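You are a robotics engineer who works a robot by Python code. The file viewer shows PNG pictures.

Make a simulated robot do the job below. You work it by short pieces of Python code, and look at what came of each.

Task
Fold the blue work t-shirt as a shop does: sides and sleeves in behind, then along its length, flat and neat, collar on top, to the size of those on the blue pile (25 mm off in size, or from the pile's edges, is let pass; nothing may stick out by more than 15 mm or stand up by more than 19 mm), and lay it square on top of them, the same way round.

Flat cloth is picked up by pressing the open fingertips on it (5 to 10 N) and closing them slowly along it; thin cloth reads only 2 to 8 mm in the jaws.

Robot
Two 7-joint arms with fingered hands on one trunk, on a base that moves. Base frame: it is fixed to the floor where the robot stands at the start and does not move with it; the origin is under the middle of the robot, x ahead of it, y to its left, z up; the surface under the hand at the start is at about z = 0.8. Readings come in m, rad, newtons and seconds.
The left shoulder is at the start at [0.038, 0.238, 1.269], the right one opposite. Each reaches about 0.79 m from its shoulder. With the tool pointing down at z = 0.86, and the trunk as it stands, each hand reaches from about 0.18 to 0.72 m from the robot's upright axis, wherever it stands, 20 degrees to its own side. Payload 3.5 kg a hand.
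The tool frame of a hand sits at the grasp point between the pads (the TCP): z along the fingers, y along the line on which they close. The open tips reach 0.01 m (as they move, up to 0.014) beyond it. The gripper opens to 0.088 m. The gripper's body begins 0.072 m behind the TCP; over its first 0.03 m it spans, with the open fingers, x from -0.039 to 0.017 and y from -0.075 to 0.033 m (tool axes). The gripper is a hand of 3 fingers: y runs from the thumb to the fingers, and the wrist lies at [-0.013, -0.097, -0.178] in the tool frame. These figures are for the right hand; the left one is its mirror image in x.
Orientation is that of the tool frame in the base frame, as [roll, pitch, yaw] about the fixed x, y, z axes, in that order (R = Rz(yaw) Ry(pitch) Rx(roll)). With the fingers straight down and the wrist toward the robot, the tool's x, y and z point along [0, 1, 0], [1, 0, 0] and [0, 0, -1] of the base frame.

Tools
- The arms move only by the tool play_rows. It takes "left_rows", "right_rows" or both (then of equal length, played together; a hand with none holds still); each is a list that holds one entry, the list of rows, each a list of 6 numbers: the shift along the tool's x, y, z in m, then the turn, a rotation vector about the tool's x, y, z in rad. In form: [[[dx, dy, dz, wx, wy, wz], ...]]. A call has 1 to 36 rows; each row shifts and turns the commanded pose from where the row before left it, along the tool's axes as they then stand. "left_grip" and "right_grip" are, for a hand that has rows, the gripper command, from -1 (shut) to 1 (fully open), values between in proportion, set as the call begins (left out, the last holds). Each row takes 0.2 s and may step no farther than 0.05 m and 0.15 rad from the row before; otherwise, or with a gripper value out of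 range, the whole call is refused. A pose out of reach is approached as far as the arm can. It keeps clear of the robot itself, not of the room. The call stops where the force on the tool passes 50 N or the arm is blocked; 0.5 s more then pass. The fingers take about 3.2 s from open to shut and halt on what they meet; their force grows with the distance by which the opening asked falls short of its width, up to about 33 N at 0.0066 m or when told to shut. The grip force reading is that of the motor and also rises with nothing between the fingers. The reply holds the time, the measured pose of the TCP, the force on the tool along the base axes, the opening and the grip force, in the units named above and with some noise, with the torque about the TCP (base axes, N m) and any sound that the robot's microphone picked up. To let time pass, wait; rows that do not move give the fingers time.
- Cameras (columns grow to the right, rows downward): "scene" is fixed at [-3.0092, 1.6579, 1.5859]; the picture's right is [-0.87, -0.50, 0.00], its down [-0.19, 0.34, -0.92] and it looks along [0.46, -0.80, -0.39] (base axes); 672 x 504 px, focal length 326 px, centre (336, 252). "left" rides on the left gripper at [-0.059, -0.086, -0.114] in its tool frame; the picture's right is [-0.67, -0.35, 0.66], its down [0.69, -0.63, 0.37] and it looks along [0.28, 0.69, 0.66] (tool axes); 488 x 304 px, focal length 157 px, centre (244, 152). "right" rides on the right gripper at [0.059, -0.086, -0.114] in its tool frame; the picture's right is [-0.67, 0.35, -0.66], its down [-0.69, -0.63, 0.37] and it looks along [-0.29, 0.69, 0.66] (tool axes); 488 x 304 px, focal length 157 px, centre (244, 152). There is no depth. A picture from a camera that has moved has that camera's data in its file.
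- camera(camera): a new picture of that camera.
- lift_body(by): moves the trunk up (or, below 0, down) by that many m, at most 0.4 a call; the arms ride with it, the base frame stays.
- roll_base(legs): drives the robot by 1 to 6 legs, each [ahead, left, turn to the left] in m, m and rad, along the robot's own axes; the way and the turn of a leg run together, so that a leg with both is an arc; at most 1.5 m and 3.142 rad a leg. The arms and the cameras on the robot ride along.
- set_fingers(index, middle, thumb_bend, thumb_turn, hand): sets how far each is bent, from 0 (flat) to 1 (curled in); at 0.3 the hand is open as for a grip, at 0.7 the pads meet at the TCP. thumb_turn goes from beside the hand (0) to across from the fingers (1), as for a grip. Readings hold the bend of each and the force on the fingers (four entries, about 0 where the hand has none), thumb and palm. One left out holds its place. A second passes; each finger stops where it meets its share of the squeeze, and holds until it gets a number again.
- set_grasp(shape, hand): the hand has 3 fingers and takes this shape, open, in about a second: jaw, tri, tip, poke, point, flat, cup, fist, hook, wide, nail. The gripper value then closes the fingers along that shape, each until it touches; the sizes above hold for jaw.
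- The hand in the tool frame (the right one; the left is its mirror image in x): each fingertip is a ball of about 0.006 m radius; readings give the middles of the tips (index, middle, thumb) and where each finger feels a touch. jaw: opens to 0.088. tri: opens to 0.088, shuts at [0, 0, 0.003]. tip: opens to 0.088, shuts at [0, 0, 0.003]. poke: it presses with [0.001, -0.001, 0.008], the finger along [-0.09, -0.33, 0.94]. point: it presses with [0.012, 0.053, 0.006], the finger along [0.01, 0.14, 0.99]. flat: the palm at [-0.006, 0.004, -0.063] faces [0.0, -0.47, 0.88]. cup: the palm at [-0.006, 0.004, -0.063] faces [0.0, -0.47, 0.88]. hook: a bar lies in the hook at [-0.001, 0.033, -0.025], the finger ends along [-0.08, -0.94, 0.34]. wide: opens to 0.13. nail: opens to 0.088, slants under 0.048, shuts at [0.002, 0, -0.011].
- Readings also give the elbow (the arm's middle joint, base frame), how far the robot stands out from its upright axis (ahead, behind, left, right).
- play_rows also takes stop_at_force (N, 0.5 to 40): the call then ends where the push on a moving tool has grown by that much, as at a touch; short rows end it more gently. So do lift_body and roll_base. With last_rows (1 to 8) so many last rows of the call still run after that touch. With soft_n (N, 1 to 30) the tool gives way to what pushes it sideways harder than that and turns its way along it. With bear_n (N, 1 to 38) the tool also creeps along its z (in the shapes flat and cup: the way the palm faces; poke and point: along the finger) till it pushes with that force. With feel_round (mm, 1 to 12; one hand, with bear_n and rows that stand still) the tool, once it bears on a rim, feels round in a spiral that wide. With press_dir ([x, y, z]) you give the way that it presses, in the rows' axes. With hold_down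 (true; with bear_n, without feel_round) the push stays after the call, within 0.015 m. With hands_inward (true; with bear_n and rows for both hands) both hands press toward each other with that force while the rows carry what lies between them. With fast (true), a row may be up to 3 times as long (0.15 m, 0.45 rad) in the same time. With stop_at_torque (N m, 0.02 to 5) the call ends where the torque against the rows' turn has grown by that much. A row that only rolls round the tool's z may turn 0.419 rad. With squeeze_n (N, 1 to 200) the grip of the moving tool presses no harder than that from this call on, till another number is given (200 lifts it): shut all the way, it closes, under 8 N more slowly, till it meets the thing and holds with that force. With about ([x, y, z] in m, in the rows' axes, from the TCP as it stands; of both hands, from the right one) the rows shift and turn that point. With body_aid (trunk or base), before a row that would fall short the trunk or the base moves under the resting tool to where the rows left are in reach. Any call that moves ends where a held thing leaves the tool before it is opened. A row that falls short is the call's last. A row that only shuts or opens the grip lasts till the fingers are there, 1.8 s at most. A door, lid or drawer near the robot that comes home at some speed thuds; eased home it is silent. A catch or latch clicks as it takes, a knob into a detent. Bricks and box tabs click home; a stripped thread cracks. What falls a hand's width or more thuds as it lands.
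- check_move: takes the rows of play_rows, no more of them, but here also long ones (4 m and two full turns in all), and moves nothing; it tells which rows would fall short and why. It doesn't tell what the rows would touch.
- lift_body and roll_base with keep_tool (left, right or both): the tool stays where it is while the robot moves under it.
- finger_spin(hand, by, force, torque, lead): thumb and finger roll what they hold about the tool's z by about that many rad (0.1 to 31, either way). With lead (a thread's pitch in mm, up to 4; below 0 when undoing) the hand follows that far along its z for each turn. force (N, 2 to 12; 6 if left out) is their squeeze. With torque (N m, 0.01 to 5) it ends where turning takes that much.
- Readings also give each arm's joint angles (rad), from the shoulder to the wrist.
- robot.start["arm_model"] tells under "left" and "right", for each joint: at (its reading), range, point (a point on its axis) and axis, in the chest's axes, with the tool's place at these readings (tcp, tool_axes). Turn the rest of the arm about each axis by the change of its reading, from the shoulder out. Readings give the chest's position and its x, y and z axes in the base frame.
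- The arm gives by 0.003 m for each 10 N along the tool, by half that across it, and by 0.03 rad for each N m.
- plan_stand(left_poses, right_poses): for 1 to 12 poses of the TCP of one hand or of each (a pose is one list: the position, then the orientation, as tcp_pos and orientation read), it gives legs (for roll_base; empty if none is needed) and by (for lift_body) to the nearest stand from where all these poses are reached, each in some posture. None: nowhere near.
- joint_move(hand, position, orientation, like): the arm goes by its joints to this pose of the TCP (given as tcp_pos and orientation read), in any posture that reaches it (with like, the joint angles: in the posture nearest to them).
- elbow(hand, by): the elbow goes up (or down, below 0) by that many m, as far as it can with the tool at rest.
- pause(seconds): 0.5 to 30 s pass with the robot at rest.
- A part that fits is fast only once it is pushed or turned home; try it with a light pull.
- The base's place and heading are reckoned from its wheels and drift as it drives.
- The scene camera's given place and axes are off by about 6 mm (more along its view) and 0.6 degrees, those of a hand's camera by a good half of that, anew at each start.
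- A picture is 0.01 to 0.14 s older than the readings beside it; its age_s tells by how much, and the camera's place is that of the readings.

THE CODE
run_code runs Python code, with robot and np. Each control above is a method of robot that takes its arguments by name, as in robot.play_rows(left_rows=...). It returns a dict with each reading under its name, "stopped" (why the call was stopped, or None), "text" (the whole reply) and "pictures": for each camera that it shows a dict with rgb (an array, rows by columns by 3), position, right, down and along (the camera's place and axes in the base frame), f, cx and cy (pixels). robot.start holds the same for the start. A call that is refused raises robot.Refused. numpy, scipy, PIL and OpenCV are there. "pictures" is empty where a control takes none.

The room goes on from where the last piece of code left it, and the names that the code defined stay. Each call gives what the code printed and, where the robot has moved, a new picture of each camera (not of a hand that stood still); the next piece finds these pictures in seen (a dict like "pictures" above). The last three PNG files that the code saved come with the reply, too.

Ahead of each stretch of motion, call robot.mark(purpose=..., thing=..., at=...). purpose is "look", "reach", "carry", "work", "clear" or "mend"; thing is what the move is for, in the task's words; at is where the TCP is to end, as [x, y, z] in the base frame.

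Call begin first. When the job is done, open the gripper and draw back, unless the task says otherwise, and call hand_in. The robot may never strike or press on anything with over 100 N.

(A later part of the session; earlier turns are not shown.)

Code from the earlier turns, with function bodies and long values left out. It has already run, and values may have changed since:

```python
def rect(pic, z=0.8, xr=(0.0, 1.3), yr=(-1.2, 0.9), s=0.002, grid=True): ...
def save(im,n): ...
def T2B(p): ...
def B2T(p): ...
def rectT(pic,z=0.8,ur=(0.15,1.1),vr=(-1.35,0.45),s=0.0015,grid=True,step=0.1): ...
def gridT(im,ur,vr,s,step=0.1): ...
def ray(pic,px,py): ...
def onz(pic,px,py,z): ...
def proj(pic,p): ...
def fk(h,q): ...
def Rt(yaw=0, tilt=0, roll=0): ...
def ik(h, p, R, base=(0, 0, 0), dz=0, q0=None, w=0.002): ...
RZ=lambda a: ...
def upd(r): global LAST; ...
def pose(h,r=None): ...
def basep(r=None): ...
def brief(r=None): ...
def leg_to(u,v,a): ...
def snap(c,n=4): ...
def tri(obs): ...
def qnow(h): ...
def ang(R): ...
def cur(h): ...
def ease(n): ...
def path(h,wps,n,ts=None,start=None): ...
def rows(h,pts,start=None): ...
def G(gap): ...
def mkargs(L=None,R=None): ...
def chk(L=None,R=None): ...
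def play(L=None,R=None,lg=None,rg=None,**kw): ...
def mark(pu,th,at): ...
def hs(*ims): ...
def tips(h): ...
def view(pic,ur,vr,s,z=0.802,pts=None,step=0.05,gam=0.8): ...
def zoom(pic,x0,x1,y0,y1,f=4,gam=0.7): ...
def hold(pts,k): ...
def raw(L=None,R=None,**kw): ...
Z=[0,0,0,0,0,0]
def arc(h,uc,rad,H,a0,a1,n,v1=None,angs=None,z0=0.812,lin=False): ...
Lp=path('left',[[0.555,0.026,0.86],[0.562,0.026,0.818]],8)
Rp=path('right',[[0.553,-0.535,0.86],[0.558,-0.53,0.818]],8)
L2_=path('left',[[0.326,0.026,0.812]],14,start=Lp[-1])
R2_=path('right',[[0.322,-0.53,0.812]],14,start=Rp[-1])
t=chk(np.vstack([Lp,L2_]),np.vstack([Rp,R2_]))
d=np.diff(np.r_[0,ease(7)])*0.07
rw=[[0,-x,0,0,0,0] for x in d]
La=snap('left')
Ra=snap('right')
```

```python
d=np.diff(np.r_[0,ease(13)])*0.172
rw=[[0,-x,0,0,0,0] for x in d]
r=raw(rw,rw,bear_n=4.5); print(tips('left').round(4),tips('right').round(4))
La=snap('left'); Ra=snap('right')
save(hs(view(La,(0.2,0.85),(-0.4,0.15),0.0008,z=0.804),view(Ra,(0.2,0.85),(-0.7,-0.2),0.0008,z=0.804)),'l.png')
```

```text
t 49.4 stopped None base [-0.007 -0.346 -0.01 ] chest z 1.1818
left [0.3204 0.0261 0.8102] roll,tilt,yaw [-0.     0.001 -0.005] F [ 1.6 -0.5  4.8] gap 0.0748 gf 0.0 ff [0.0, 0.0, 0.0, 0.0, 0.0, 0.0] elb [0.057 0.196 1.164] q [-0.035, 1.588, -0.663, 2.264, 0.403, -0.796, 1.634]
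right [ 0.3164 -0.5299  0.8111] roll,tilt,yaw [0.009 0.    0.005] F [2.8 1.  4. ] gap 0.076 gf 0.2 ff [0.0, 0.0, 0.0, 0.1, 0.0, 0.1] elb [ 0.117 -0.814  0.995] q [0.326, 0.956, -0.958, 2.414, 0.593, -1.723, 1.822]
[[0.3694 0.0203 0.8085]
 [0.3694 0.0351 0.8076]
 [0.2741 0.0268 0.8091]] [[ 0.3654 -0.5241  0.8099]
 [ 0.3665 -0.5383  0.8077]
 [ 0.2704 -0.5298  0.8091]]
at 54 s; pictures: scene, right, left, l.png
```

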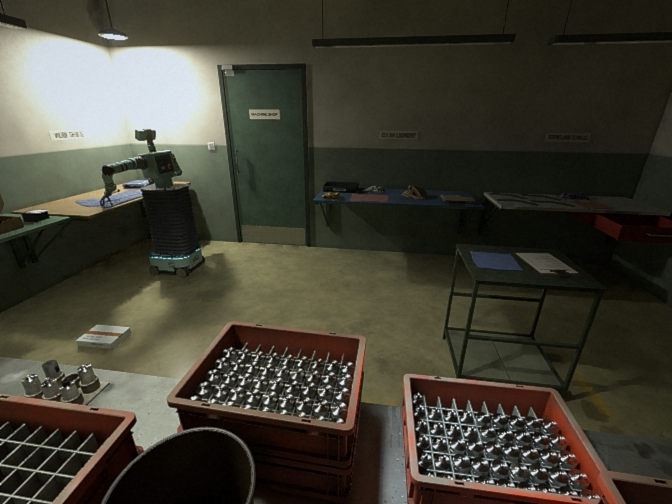

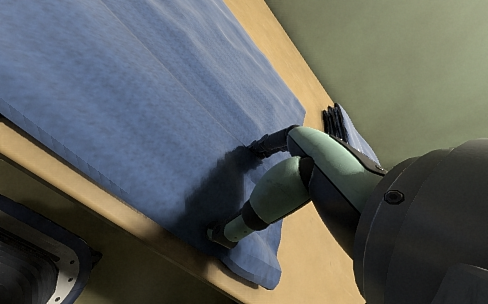

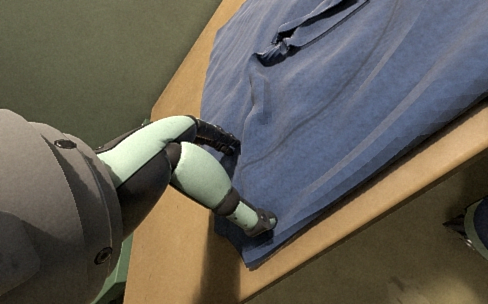

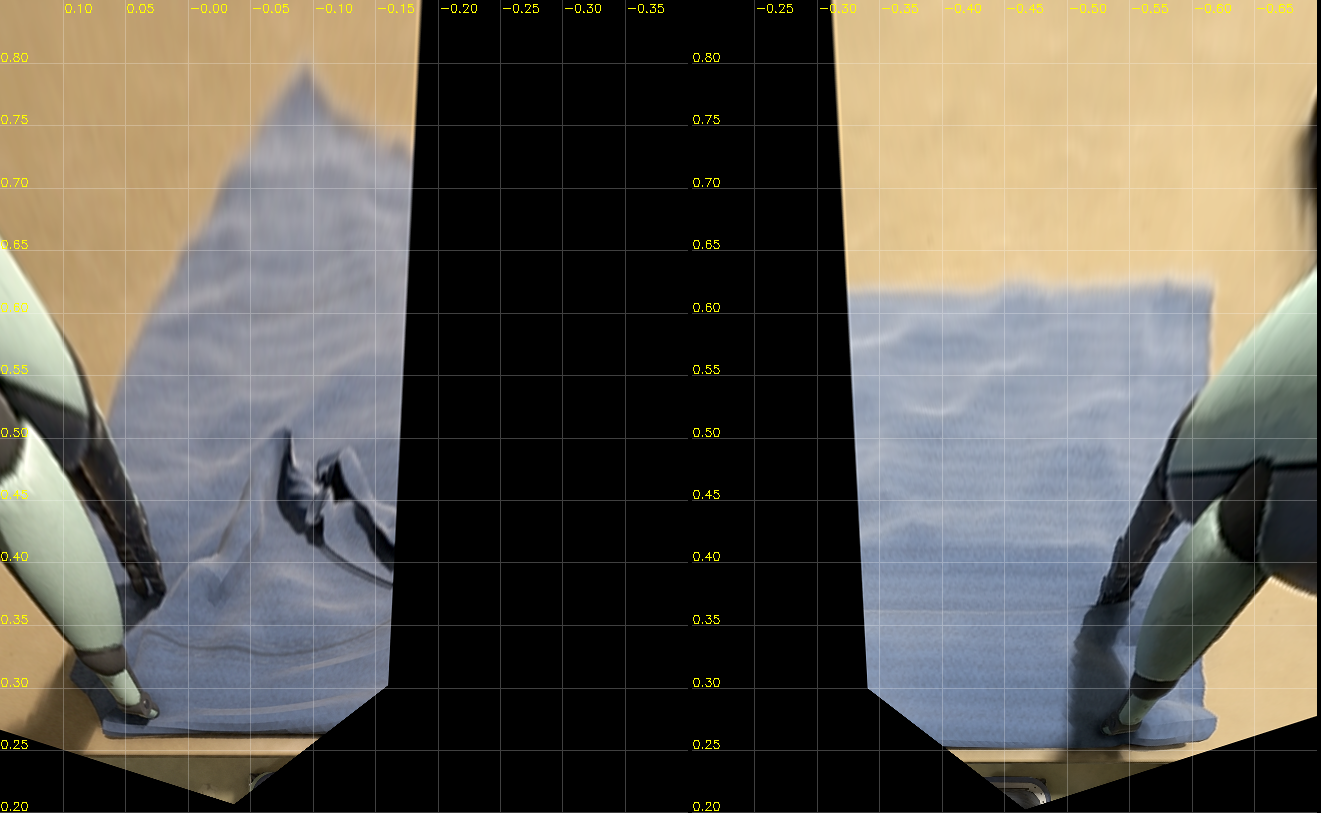

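```python
rw=[[0,-0.004,0,0,0,0],[0,-0.005,0,0,0,0],[0,-0.004,0,0,0,0]]
r=raw(rw,rw,bear_n=4.5)
Lp=path('left',[[0.309,0.026,0.835,0,-0.03],[0.34,0.0,0.89,0,-0.1],[0.40,-0.02,0.905,0,-0.1]],9)
Rp=path('right',[[0.305,-0.53,0.835,0,-0.03],[0.36,-0.535,0.91,0,-0.1],[0.46,-0.55,0.96,0,-0.1]],9)
t=chk(Lp,Rp)
if 'short' not in t:
    mark('reach','turned-back cuff of the blue work t-shirt',[0.38,-0.1,0.82])
    r=play(Lp,Rp)
    La=snap('left'); Ra=snap('right')
    save(zoom(La,230,450,40,260,5),'r.png')
    save(hs(view(La,(0.2,0.85),(-0.4,0.15),0.0008,z=0.804),view(Ra,(0.2,0.85),(-0.7,-0.1),0.0008,z=0.804)),'l.png')
```

```text
t 57.1 stopped None base [-0.007 -0.346 -0.01 ] chest z 1.1818
left [0.3074 0.0264 0.8101] roll,tilt,yaw [ 0.002  0.001 -0.005] F [ 2.1 -0.9  3.4] gap 0.0742 gf 0.0 ff [0.0, 0.0, 0.1, 0.0, 0.0, 0.0] elb [0.051 0.197 1.17 ] q [-0.098, 1.607, -0.641, 2.29, 0.344, -0.792, 1.682]
right [ 0.3032 -0.5298  0.8111] roll,tilt,yaw [0.007 0.002 0.005] F [ 3.  -0.2  5.7] gap 0.0754 gf 0.1 ff [0.1, 0.0, 0.0, 0.0, 0.0, 0.1] elb [ 0.107 -0.814  0.993] q [0.291, 0.958, -0.969, 2.447, 0.562, -1.74, 1.834]
left_rows max step 0.024 0.029
right_rows max step 0.035 0.029
every row is in reach
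left fingertips at the last pose, as now bent (base frame): [[0.428, 0.136, 0.896], [0.423, 0.149, 0.895], [0.34, 0.106, 0.908]]
right fingertips at the last pose, as now bent (base frame): [[0.67, -0.331, 0.951], [0.674, -0.344, 0.95], [0.583, -0.367, 0.963]]
t 60.2 stopped None base [-0.007 -0.347 -0.01 ] chest z 1.1814
left [ 0.3993 -0.0194  0.9037] roll,tilt,yaw [ 0.002 -0.102  0.002] F [-2.   1.2 -1.7] gap 0.08 gf 0.1 ff [0.1, 0.0, 0.1, 0.0, 0.0, 0.0] elb [0.119 0.187 1.161] q [0.443, 1.524, -0.634, 2.262, 1.194, -1.218, 1.395]
right [ 0.4595 -0.5496  0.9586] roll,tilt,yaw [-0.    -0.103 -0.   ] F [-1.3 -0.3  2.2] gap 0.0815 gf 0.1 ff [0.0, 0.1, 0.1, 0.0, 0.0, 0.1] elb [ 0.217 -0.725  0.974] q [0.623, 0.583, -0.264, 2.128, 1.435, -2.409, 1.585]
at 65 s; pictures: scene, right, left, r.png, l.png
```

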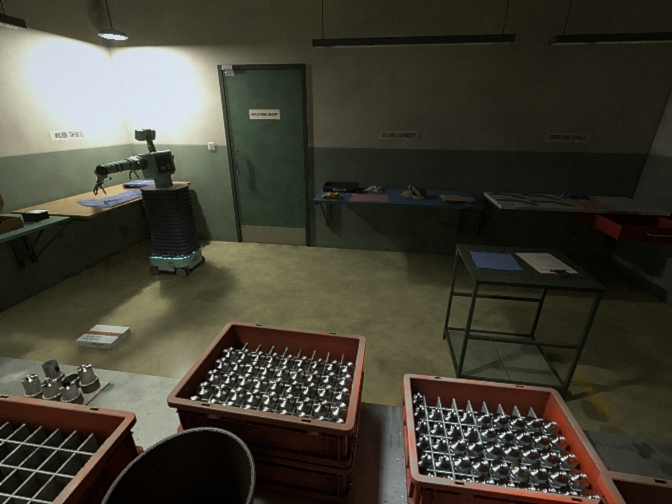

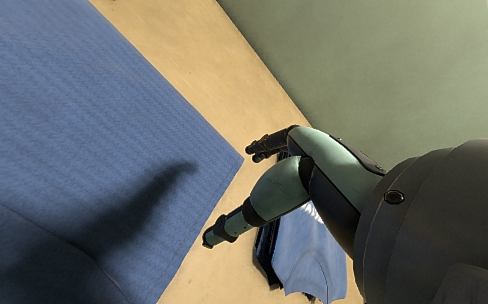

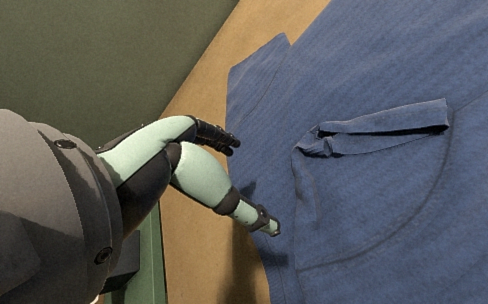

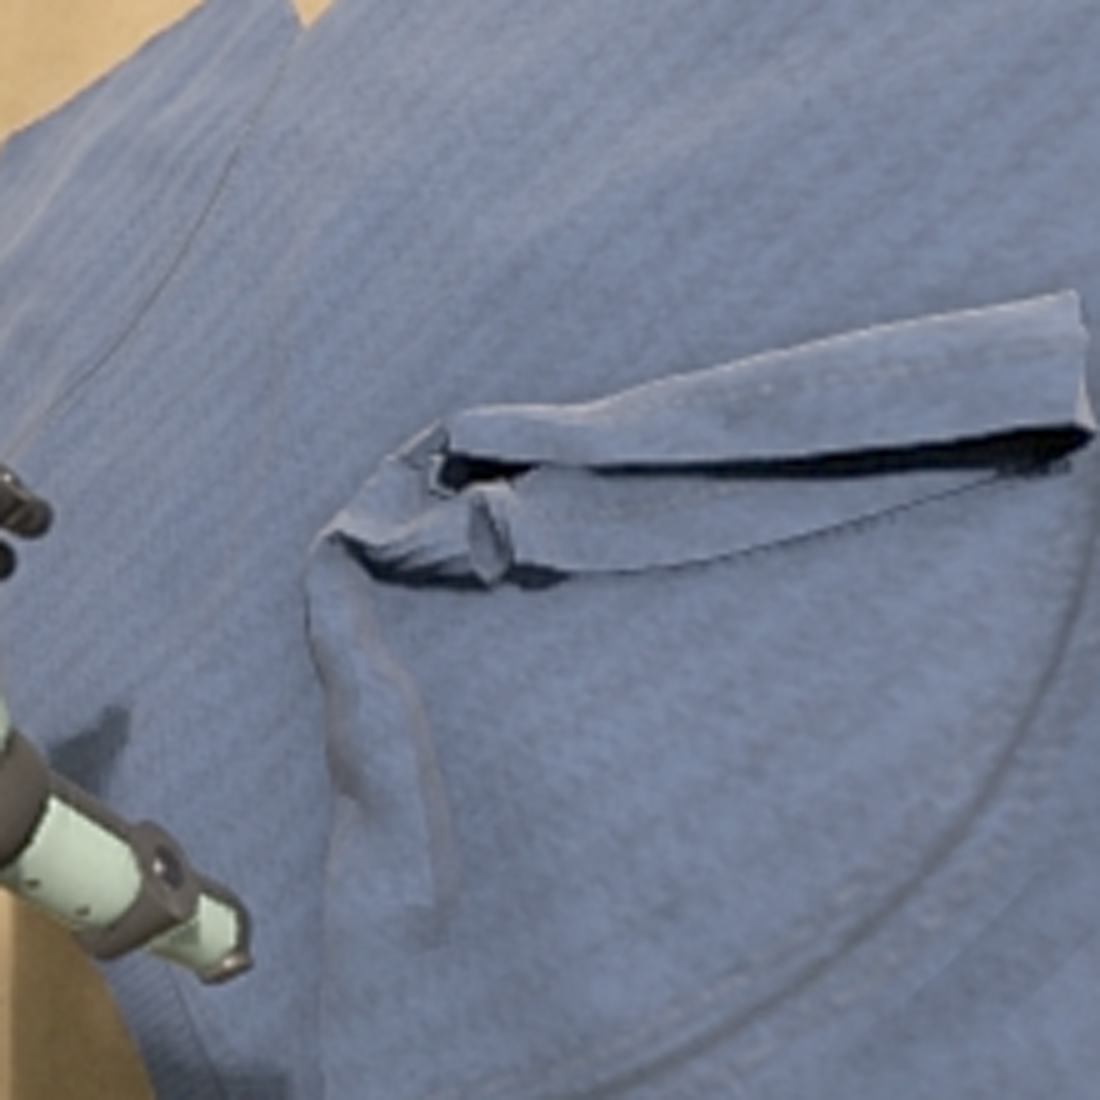

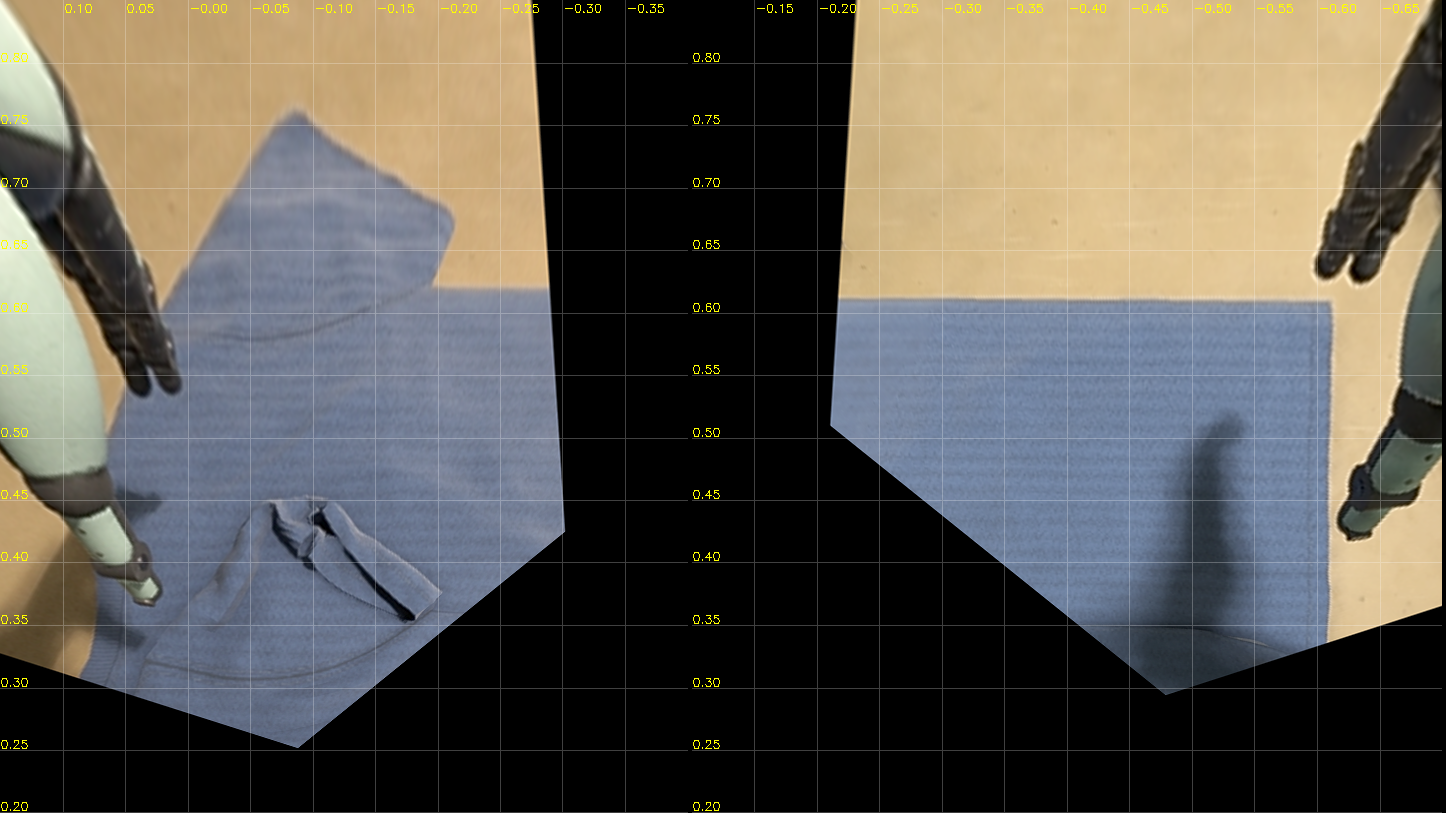

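```python
Lp=path('left',[[0.365,-0.085,0.87,0.65,-0.03],[0.356,-0.113,0.835,0.92,0],[0.356,-0.113,0.8155,0.944,0]],12)
S2=path('left',[[0.48,-0.145,0.8145,0.944,0]],10,start=Lp[-1])
t=chk(np.vstack([Lp,S2]))
if 'short' not in t and 'max' not in t:
    mark('mend','turned-back cuff of the blue work t-shirt',[0.48,-0.145,0.8145])
    r=play(Lp,lg=0.06); print(tips('left').round(4))
    La=snap('left'); save(zoom(La,170,420,20,290,4),'r.png')
    save(view(La,(0.25,0.55),(-0.3,0.1),0.0005,z=0.805,pts=tips('left')),'l.png')
```

```text
left_rows max step 0.017 0.116
every row is in reach
left fingertips at the last pose, as now bent (base frame): [[0.519, 0.08, 0.812], [0.504, 0.085, 0.81], [0.488, -0.014, 0.813]]
t 71.2 stopped None base [-0.007 -0.347 -0.01 ] chest z 1.1812
left [ 0.3562 -0.1138  0.8156] roll,tilt,yaw [0.002 0.    0.939] F [0.2 1.3 0.4] gap 0.0592 gf 0.1 ff [0.0, 0.0, 0.1, 0.0, 0.0, 0.0] elb [ 0.056 -0.058  0.88 ] q [0.072, 0.199, -0.387, 2.199, 0.466, -2.468, 2.128]
right [ 0.46   -0.5509  0.958 ] roll,tilt,yaw [ 0.002 -0.103  0.   ] F [-1.5 -0.7  0.8] gap 0.0815 gf 0.1 ff [0.1, 0.1, 0.0, 0.0, 0.0, 0.0] elb [ 0.217 -0.724  0.974] q [0.621, 0.581, -0.262, 2.126, 1.431, -2.407, 1.58]
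[[ 0.3815 -0.0875  0.8127]
 [ 0.3696 -0.078   0.8124]
 [ 0.3345 -0.1443  0.8137]]
at 74 s; pictures: scene, left, r.png, l.png
```

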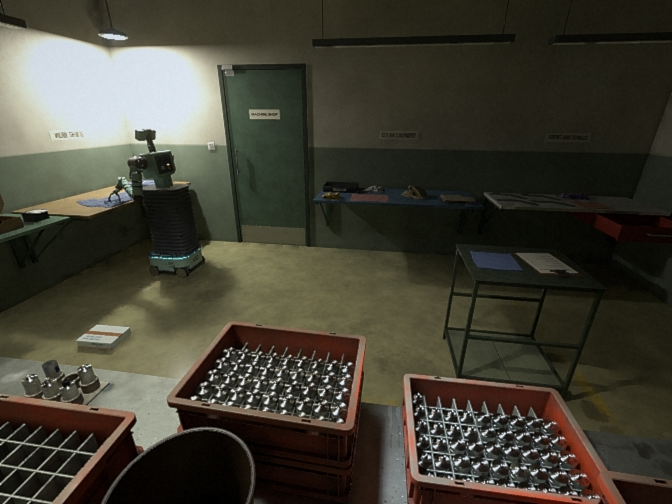

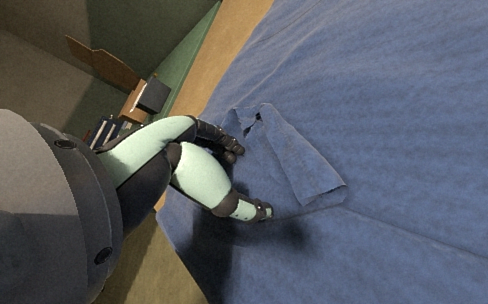

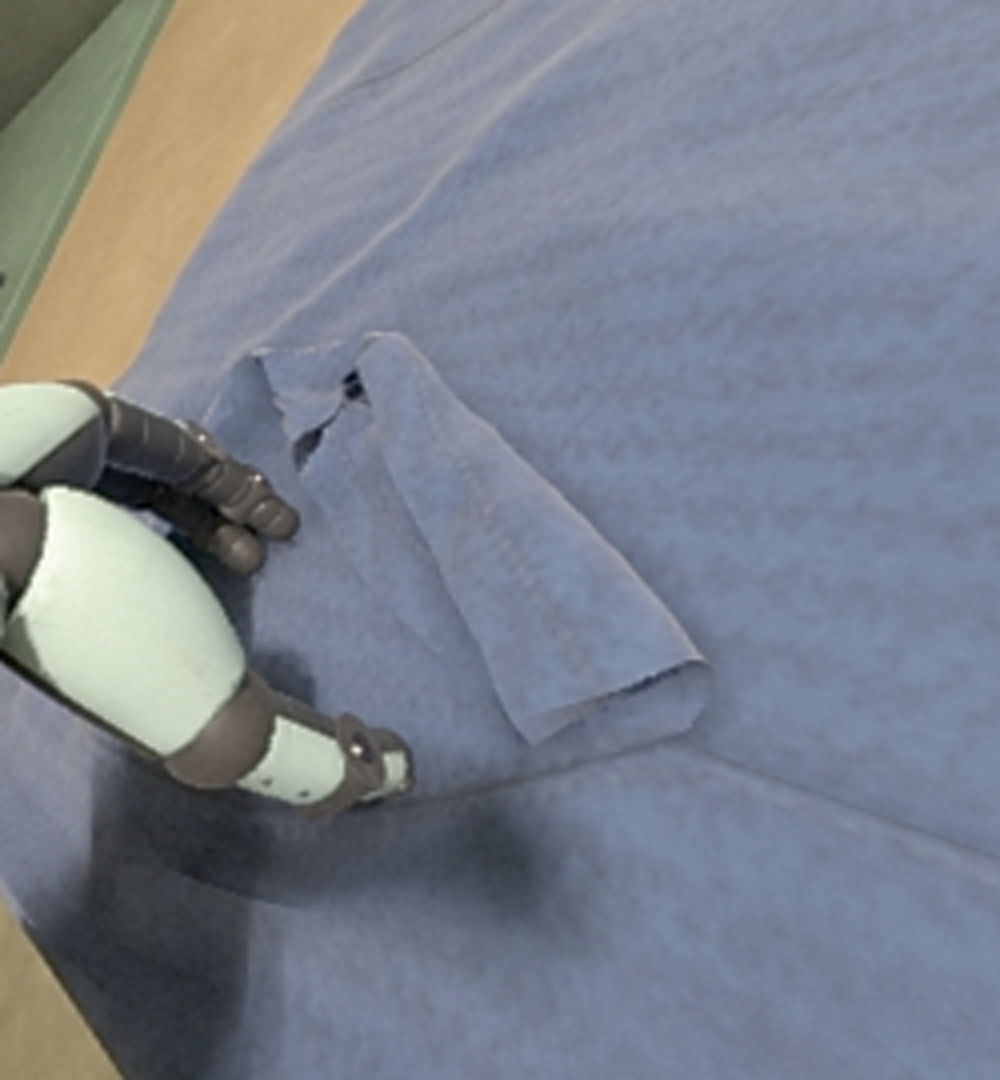

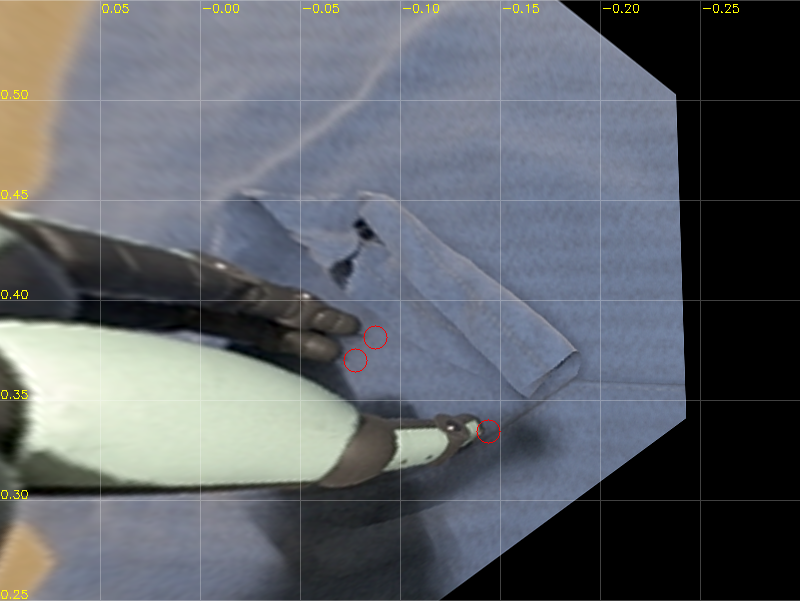

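```python
Lp=path('left',[[0.37,-0.117,0.8135,0.944,0],[0.43,-0.133,0.8135,0.944,0]],9)
r=play(Lp); print(tips('left').round(4))
La=snap('left'); save(zoom(La,170,420,20,300,4),'r.png')
save(view(La,(0.25,0.55),(-0.3,0.1),0.0005,z=0.805,pts=tips('left')),'l.png')
```

```text
t 78.0 stopped None base [-0.007 -0.347 -0.01 ] chest z 1.1809
left [ 0.4306 -0.1326  0.8136] roll,tilt,yaw [-0.005 -0.002  0.949] F [-0.9 -0.5  1.3] gap 0.0586 gf 0.1 ff [0.0, 0.0, 0.0, 0.1, 0.1, 0.0] elb [ 0.126 -0.074  0.889] q [0.295, 0.161, -0.347, 1.939, 0.475, -2.407, 2.124]
right [ 0.46   -0.5511  0.9579] roll,tilt,yaw [ 0.002 -0.103  0.   ] F [-1.2 -0.7  0.9] gap 0.0815 gf 0.0 ff [0.0, 0.0, 0.0, 0.0, 0.0, 0.2] elb [ 0.217 -0.725  0.973] q [0.623, 0.583, -0.262, 2.128, 1.433, -2.409, 1.583]
[[ 0.4557 -0.106   0.8107]
 [ 0.4447 -0.0979  0.8098]
 [ 0.4093 -0.1633  0.8118]]
at 81 s; pictures: scene, left, r.png, l.png
```

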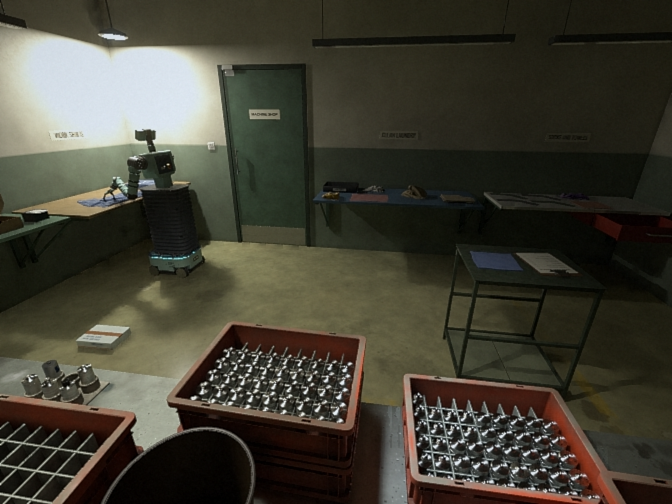

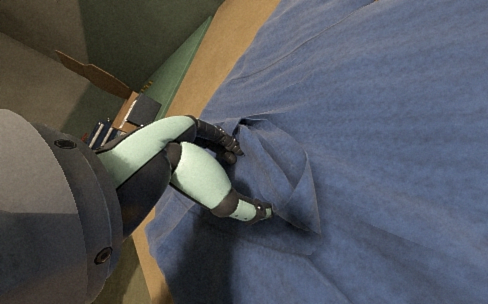

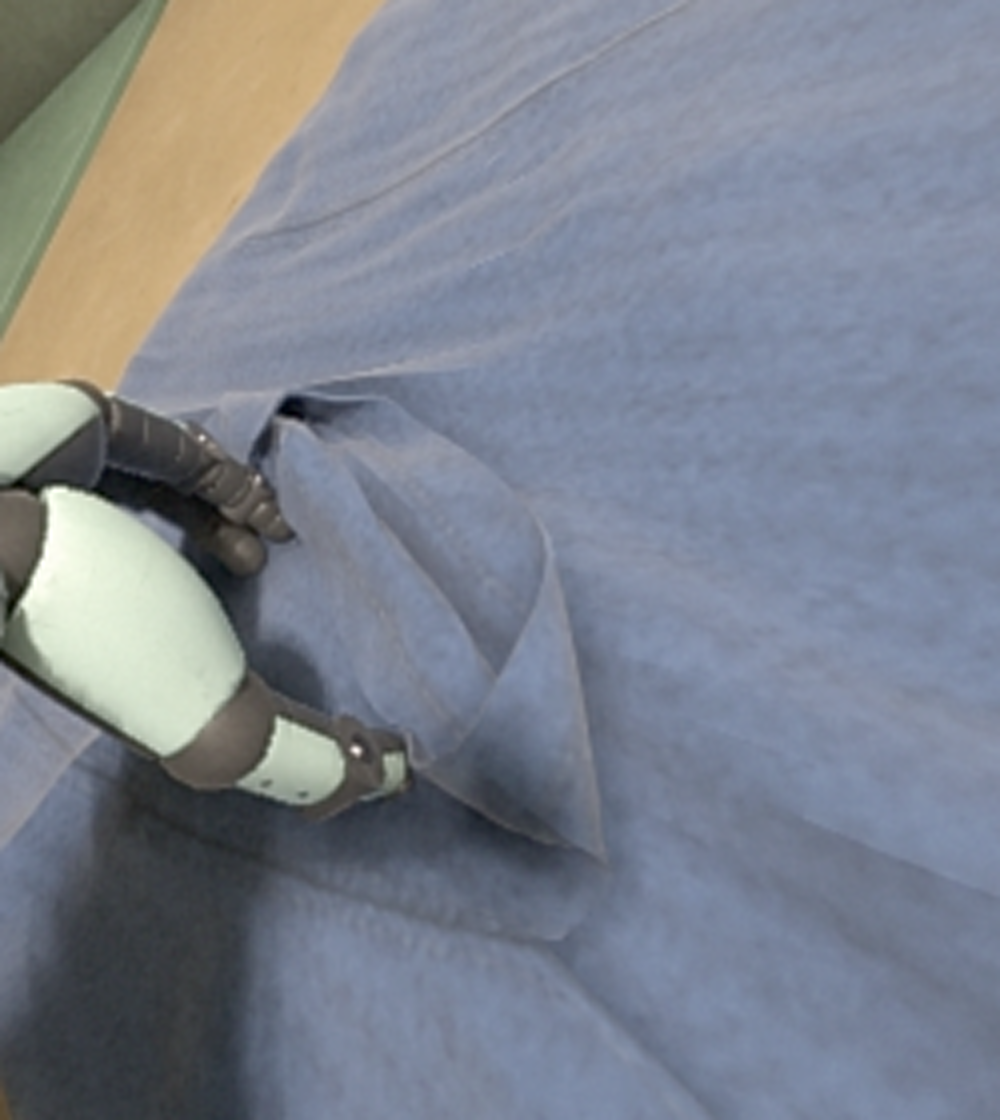

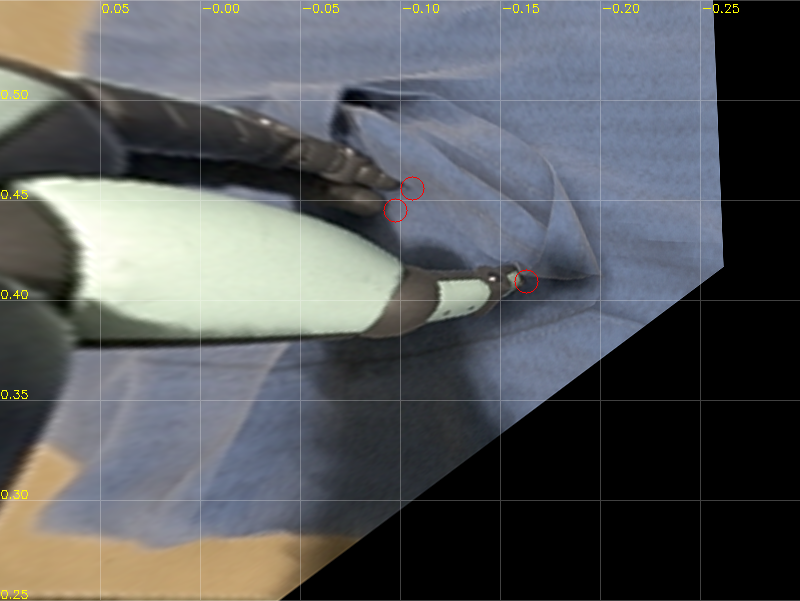

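```python
Lp=path('left',[[0.431,-0.133,0.8195,0.944,0],[0.47,-0.148,0.8195,0.944,0],[0.515,-0.165,0.822,0.9,0],[0.525,-0.15,0.87,0.65,0],[0.43,-0.05,0.95,0.15,-0.08],[0.36,0.0,0.96,0,-0.15]],28,ts=[0,0.06,0.25,0.45,0.6,0.85,1])
t=chk(Lp)
if 'short' not in t:
    r=play(Lp)
    La=snap('left'); save(zoom(La,200,488,0,304,4),'r.png')
    save(view(La,(0.2,0.85),(-0.45,0.15),0.0007,z=0.805),'l.png')
```

```text
left_rows max step 0.033 0.102
every row is in reach
left fingertips at the last pose, as now bent (base frame): [[0.371, 0.136, 0.951], [0.366, 0.149, 0.95], [0.302, 0.115, 0.963]]
t 88.7 stopped None base [-0.007 -0.347 -0.01 ] chest z 1.1814
left [3.602e-01 8.000e-04 9.603e-01] roll,tilt,yaw [-0.003 -0.147  0.001] F [ 0.9 -0.4 -0.4] gap 0.0577 gf 0.0 ff [0.0, 0.0, 0.0, 0.0, 0.1, 0.1] elb [0.089 0.105 0.967] q [0.155, 0.761, 0.286, 2.365, 1.728, -2.393, 1.321]
right [ 0.4598 -0.5502  0.9582] roll,tilt,yaw [-0.    -0.103 -0.   ] F [-0.4 -1.   1.3] gap 0.0815 gf 0.0 ff [0.1, 0.1, 0.0, 0.0, 0.0, 0.0] elb [ 0.217 -0.725  0.974] q [0.621, 0.581, -0.262, 2.126, 1.429, -2.405, 1.58]
at 91 s; pictures: scene, left, r.png, l.png
```

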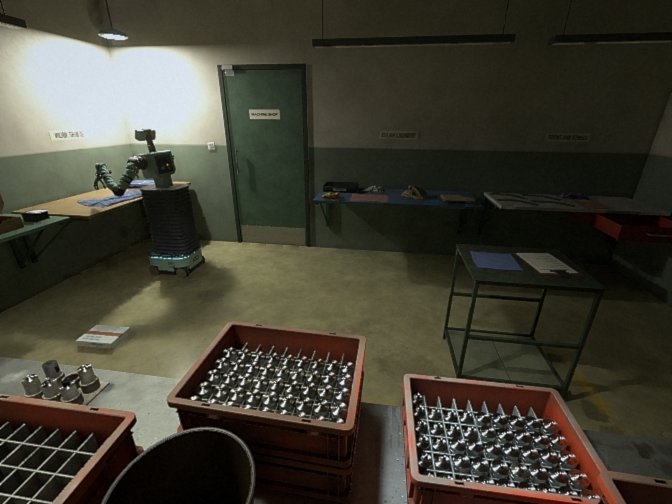

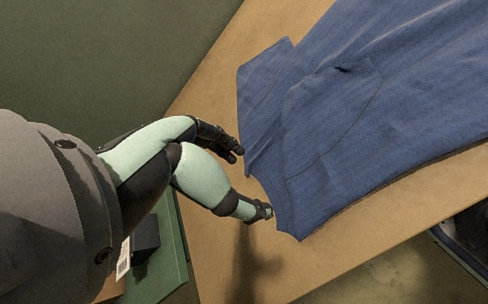

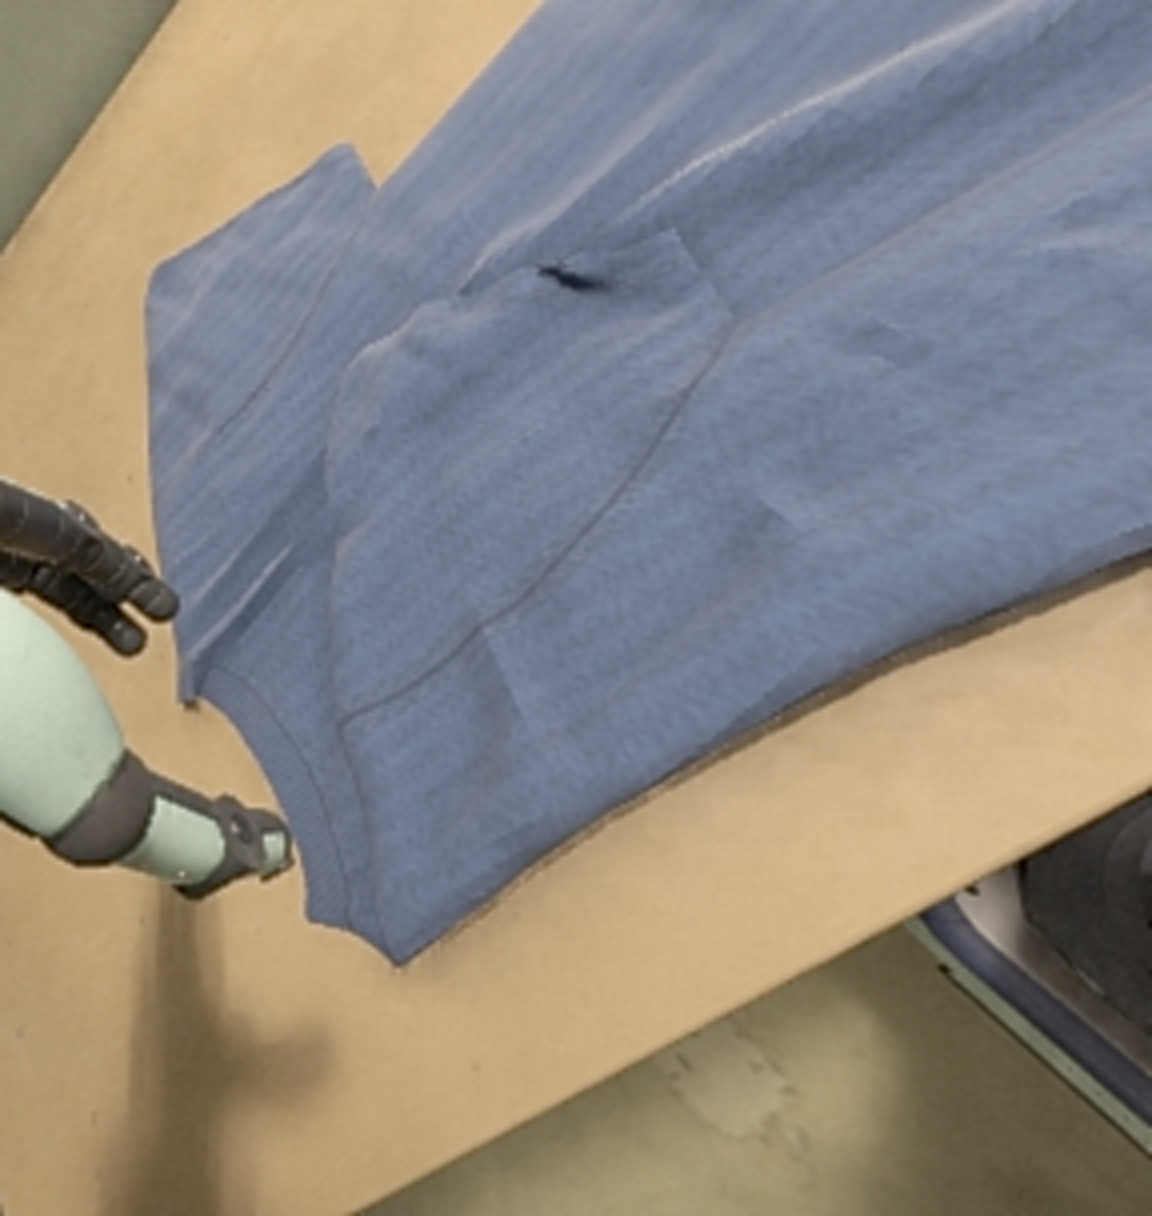

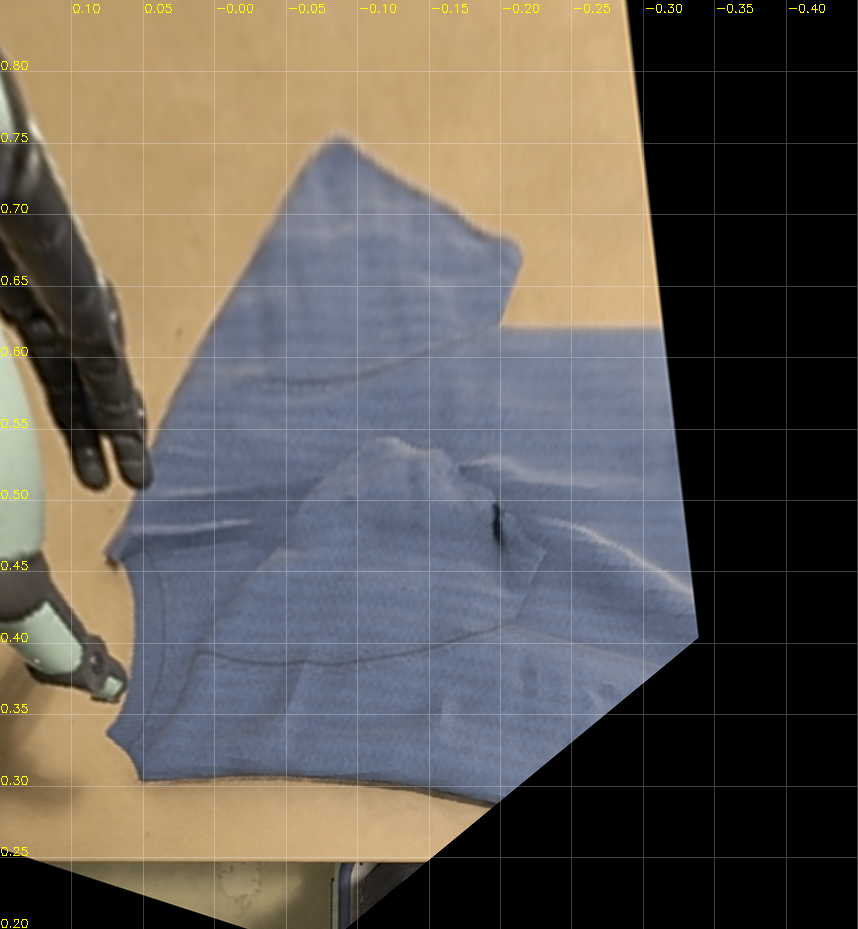

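```python
Ra=snap('right')
save(hs(view(La,(0.2,0.8),(-0.35,0.15),0.0007,z=0.805),view(Ra,(0.2,0.8),(-0.7,-0.15),0.0007,z=0.805)),'l.png')
for yaw in [-1.3,-1.0,-0.7,1.3]:
    Lp=path('left',[[0.36,-0.035,0.88,yaw*0.8,-0.03],[0.355,-0.045,0.835,yaw,0],[0.355,-0.045,0.8135,yaw,0]],16)
    S2=path('left',[[0.28,-0.03,0.8135,yaw,0]],8,start=Lp[-1])
    print(yaw); t=chk(np.vstack([Lp,S2]))
```

```text
-1.3
left_rows max step 0.013 0.125
every row is in reach
left fingertips at the last pose, as now bent (base frame): [[0.289, 0.039, 0.81], [0.301, 0.048, 0.81], [0.25, 0.101, 0.812]]
-1.0
left_rows max step 0.013 0.099
every row is in reach
left fingertips at the last pose, as now bent (base frame): [[0.297, 0.045, 0.81], [0.306, 0.057, 0.81], [0.242, 0.093, 0.812]]
-0.7
left_rows max step 0.013 0.072
every row is in reach
left fingertips at the last pose, as now bent (base frame): [[0.304, 0.054, 0.81], [0.309, 0.069, 0.81], [0.237, 0.084, 0.811]]
1.3
left_rows max step 0.013 0.125
left hand would fall short: row 10, 11, 12, 13 (row 10: joint 7 at its end (1 is at the shoulder); short by 0.006 m and 0.052 rad; another posture of the arm reaches the last pose; with body_aid the robot looks for a place from which the rows are in reach)
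left fingertips at the last pose, as now bent (base frame): [[0.273, 0.108, 0.81], [0.258, 0.106, 0.81], [0.275, 0.034, 0.811]]
at 98 s; pictures: scene, l.png
```

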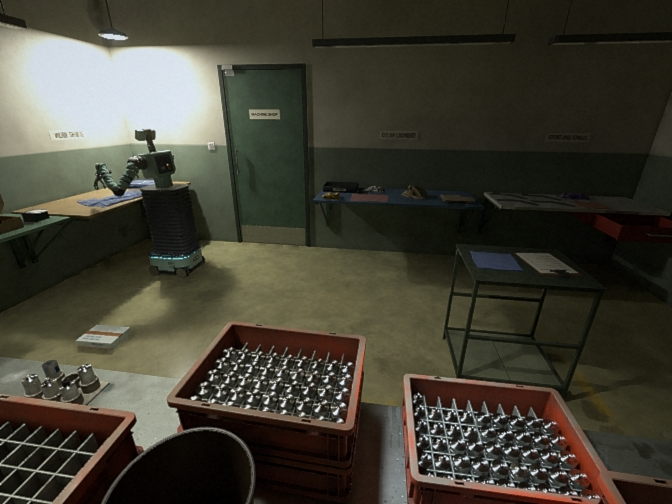

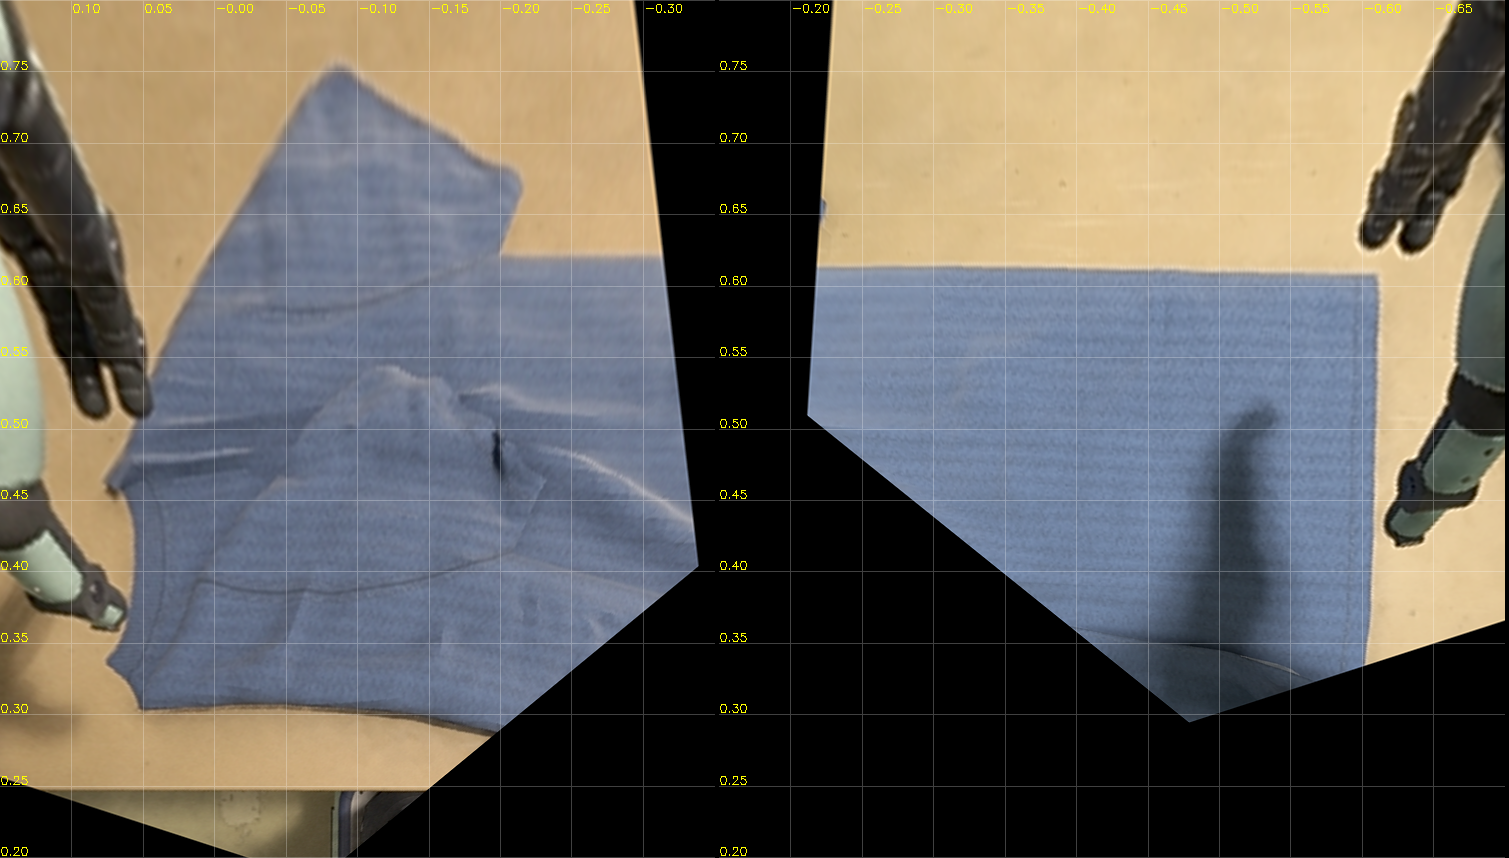

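```python
Lp=path('left',[[0.36,-0.035,0.88,-1.05,-0.03],[0.357,-0.045,0.835,-1.3,0.01],[0.357,-0.045,0.8125,-1.3,0.015]],15)
mark('mend','near fold of the blue work t-shirt',[0.285,-0.03,0.8125])
r=play(Lp,lg=0.08); print(tips('left').round(4))
La0=snap('left')
Lp=path('left',[[0.307,-0.033,0.8125,-1.3,0.015]],7)
r=play(Lp)
La=snap('left')
save(hs(view(La0,(0.2,0.65),(-0.5,0.15),0.0008,z=0.805),view(La,(0.2,0.65),(-0.5,0.15),0.0008,z=0.805,pts=tips('left'))),'l.png')
```

```text
t 101.8 stopped None base [-0.007 -0.346 -0.01 ] chest z 1.1815
left [ 0.3555 -0.0455  0.8129] roll,tilt,yaw [-0.005  0.011 -1.304] F [0.8 1.4 1.4] gap 0.0803 gf 0.0 ff [0.0, 0.1, 0.1, 0.0, 0.1, 0.0] elb [ 0.079 -0.013  0.893] q [0.136, 0.286, 0.37, 1.904, 1.913, -2.428, -0.318]
right [ 0.4598 -0.5507  0.9581] roll,tilt,yaw [-0.    -0.103 -0.   ] F [ 0.3 -0.6  3. ] gap 0.0815 gf 0.0 ff [0.1, 0.0, 0.0, 0.0, 0.0, 0.0] elb [ 0.217 -0.724  0.974] q [0.621, 0.581, -0.262, 2.126, 1.429, -2.405, 1.58]
[[ 0.3628 -0.0918  0.8108]
 [ 0.3767 -0.0872  0.8103]
 [ 0.3429 -0.      0.8103]]
t 106.3 stopped None base [-0.007 -0.347 -0.01 ] chest z 1.1819
left [ 0.3078 -0.0328  0.8129] roll,tilt,yaw [-0.002  0.013 -1.3  ] F [ 0.  -0.2  0.4] gap 0.0719 gf 0.0 ff [0.1, 0.0, 0.1, 0.0, 0.0, 0.0] elb [ 0.032 -0.006  0.893] q [-0.01, 0.298, 0.408, 2.026, 1.986, -2.429, -0.328]
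right [ 0.4601 -0.5507  0.9584] roll,tilt,yaw [-0.    -0.102 -0.   ] F [0.7 1.1 1.5] gap 0.0815 gf 0.0 ff [0.0, 0.0, 0.1, 0.0, 0.1, 0.1] elb [ 0.217 -0.724  0.974] q [0.621, 0.581, -0.262, 2.126, 1.428, -2.403, 1.576]
at 109 s; pictures: scene, left, l.png
```

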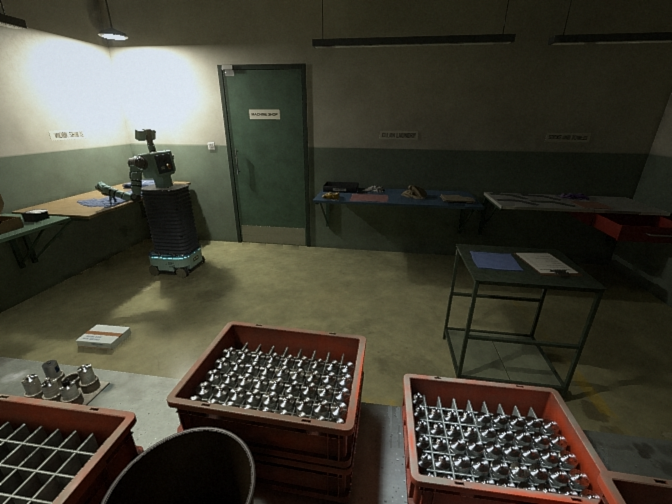

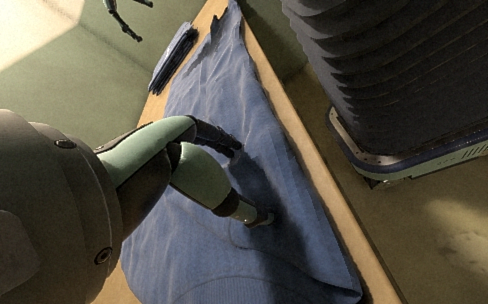

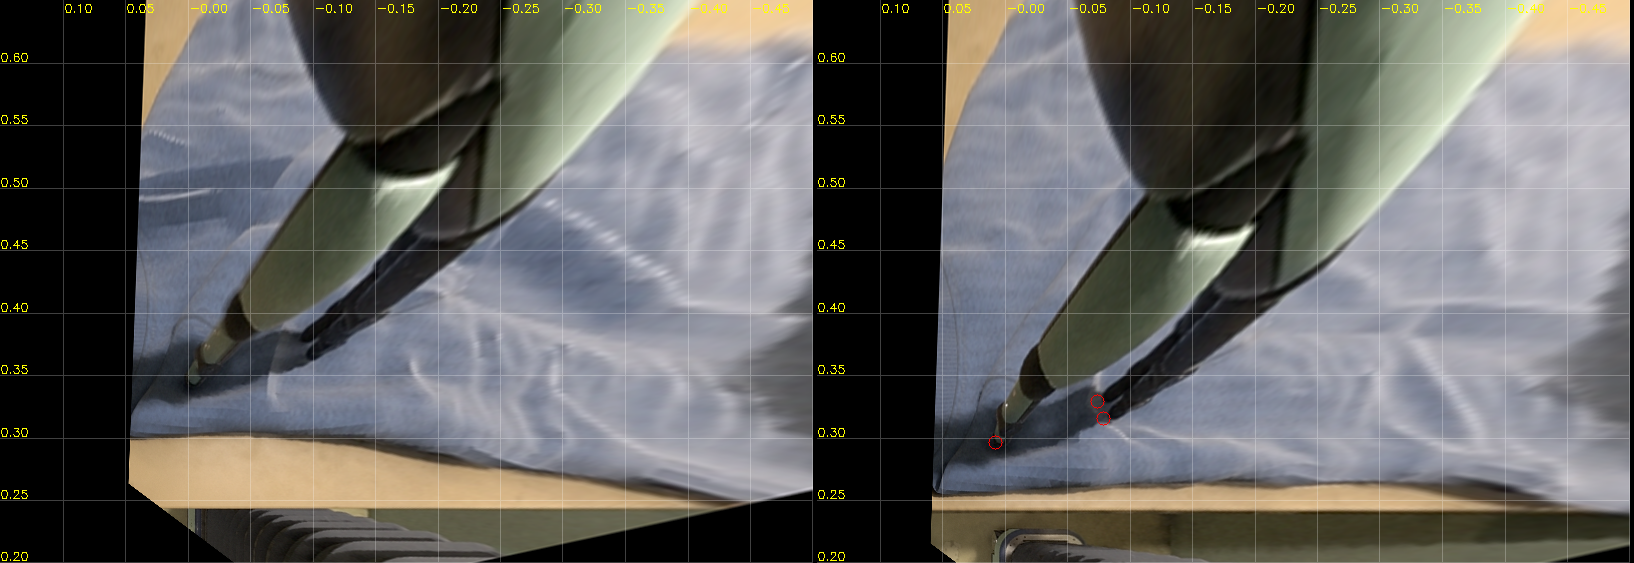

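```python
Lp=path('left',[[0.299,-0.031,0.8128,-1.35,0.015],[0.299,-0.031,0.835,-1.3,0.0],[0.34,-0.01,0.92,-0.7,-0.05],[0.40,0.04,0.99,0,-0.15]],20,ts=[0,0.15,0.3,0.65,1])
t=chk(Lp)
if 'short' not in t:
    r=play(Lp)
    La=snap('left'); save(zoom(La,200,488,0,304,4),'r.png')
    save(view(La,(0.2,0.85),(-0.45,0.15),0.0007,z=0.805),'l.png')
```

```text
left_rows max step 0.022 0.144
every row is in reach
left fingertips at the last pose, as now bent (base frame): [[0.403, 0.191, 0.979], [0.398, 0.204, 0.979], [0.32, 0.164, 0.993]]
t 115.9 stopped None base [-0.007 -0.347 -0.01 ] chest z 1.1818
left [0.3993 0.0412 0.9892] roll,tilt,yaw [-0.002 -0.149 -0.   ] F [-0.7  1.  -1.6] gap 0.0777 gf 0.0 ff [0.1, 0.0, 0.1, 0.0, 0.0, 0.1] elb [0.111 0.138 1.013] q [0.241, 0.939, 0.293, 2.166, 1.763, -2.232, 1.183]
right [ 0.4601 -0.55    0.9581] roll,tilt,yaw [-0.    -0.103 -0.   ] F [ 0.7 -0.4  1. ] gap 0.0815 gf 0.1 ff [0.1, 0.1, 0.0, 0.1, 0.0, 0.0] elb [ 0.216 -0.724  0.974] q [0.62, 0.579, -0.262, 2.126, 1.428, -2.405, 1.578]
at 118 s; pictures: scene, left, r.png, l.png
```

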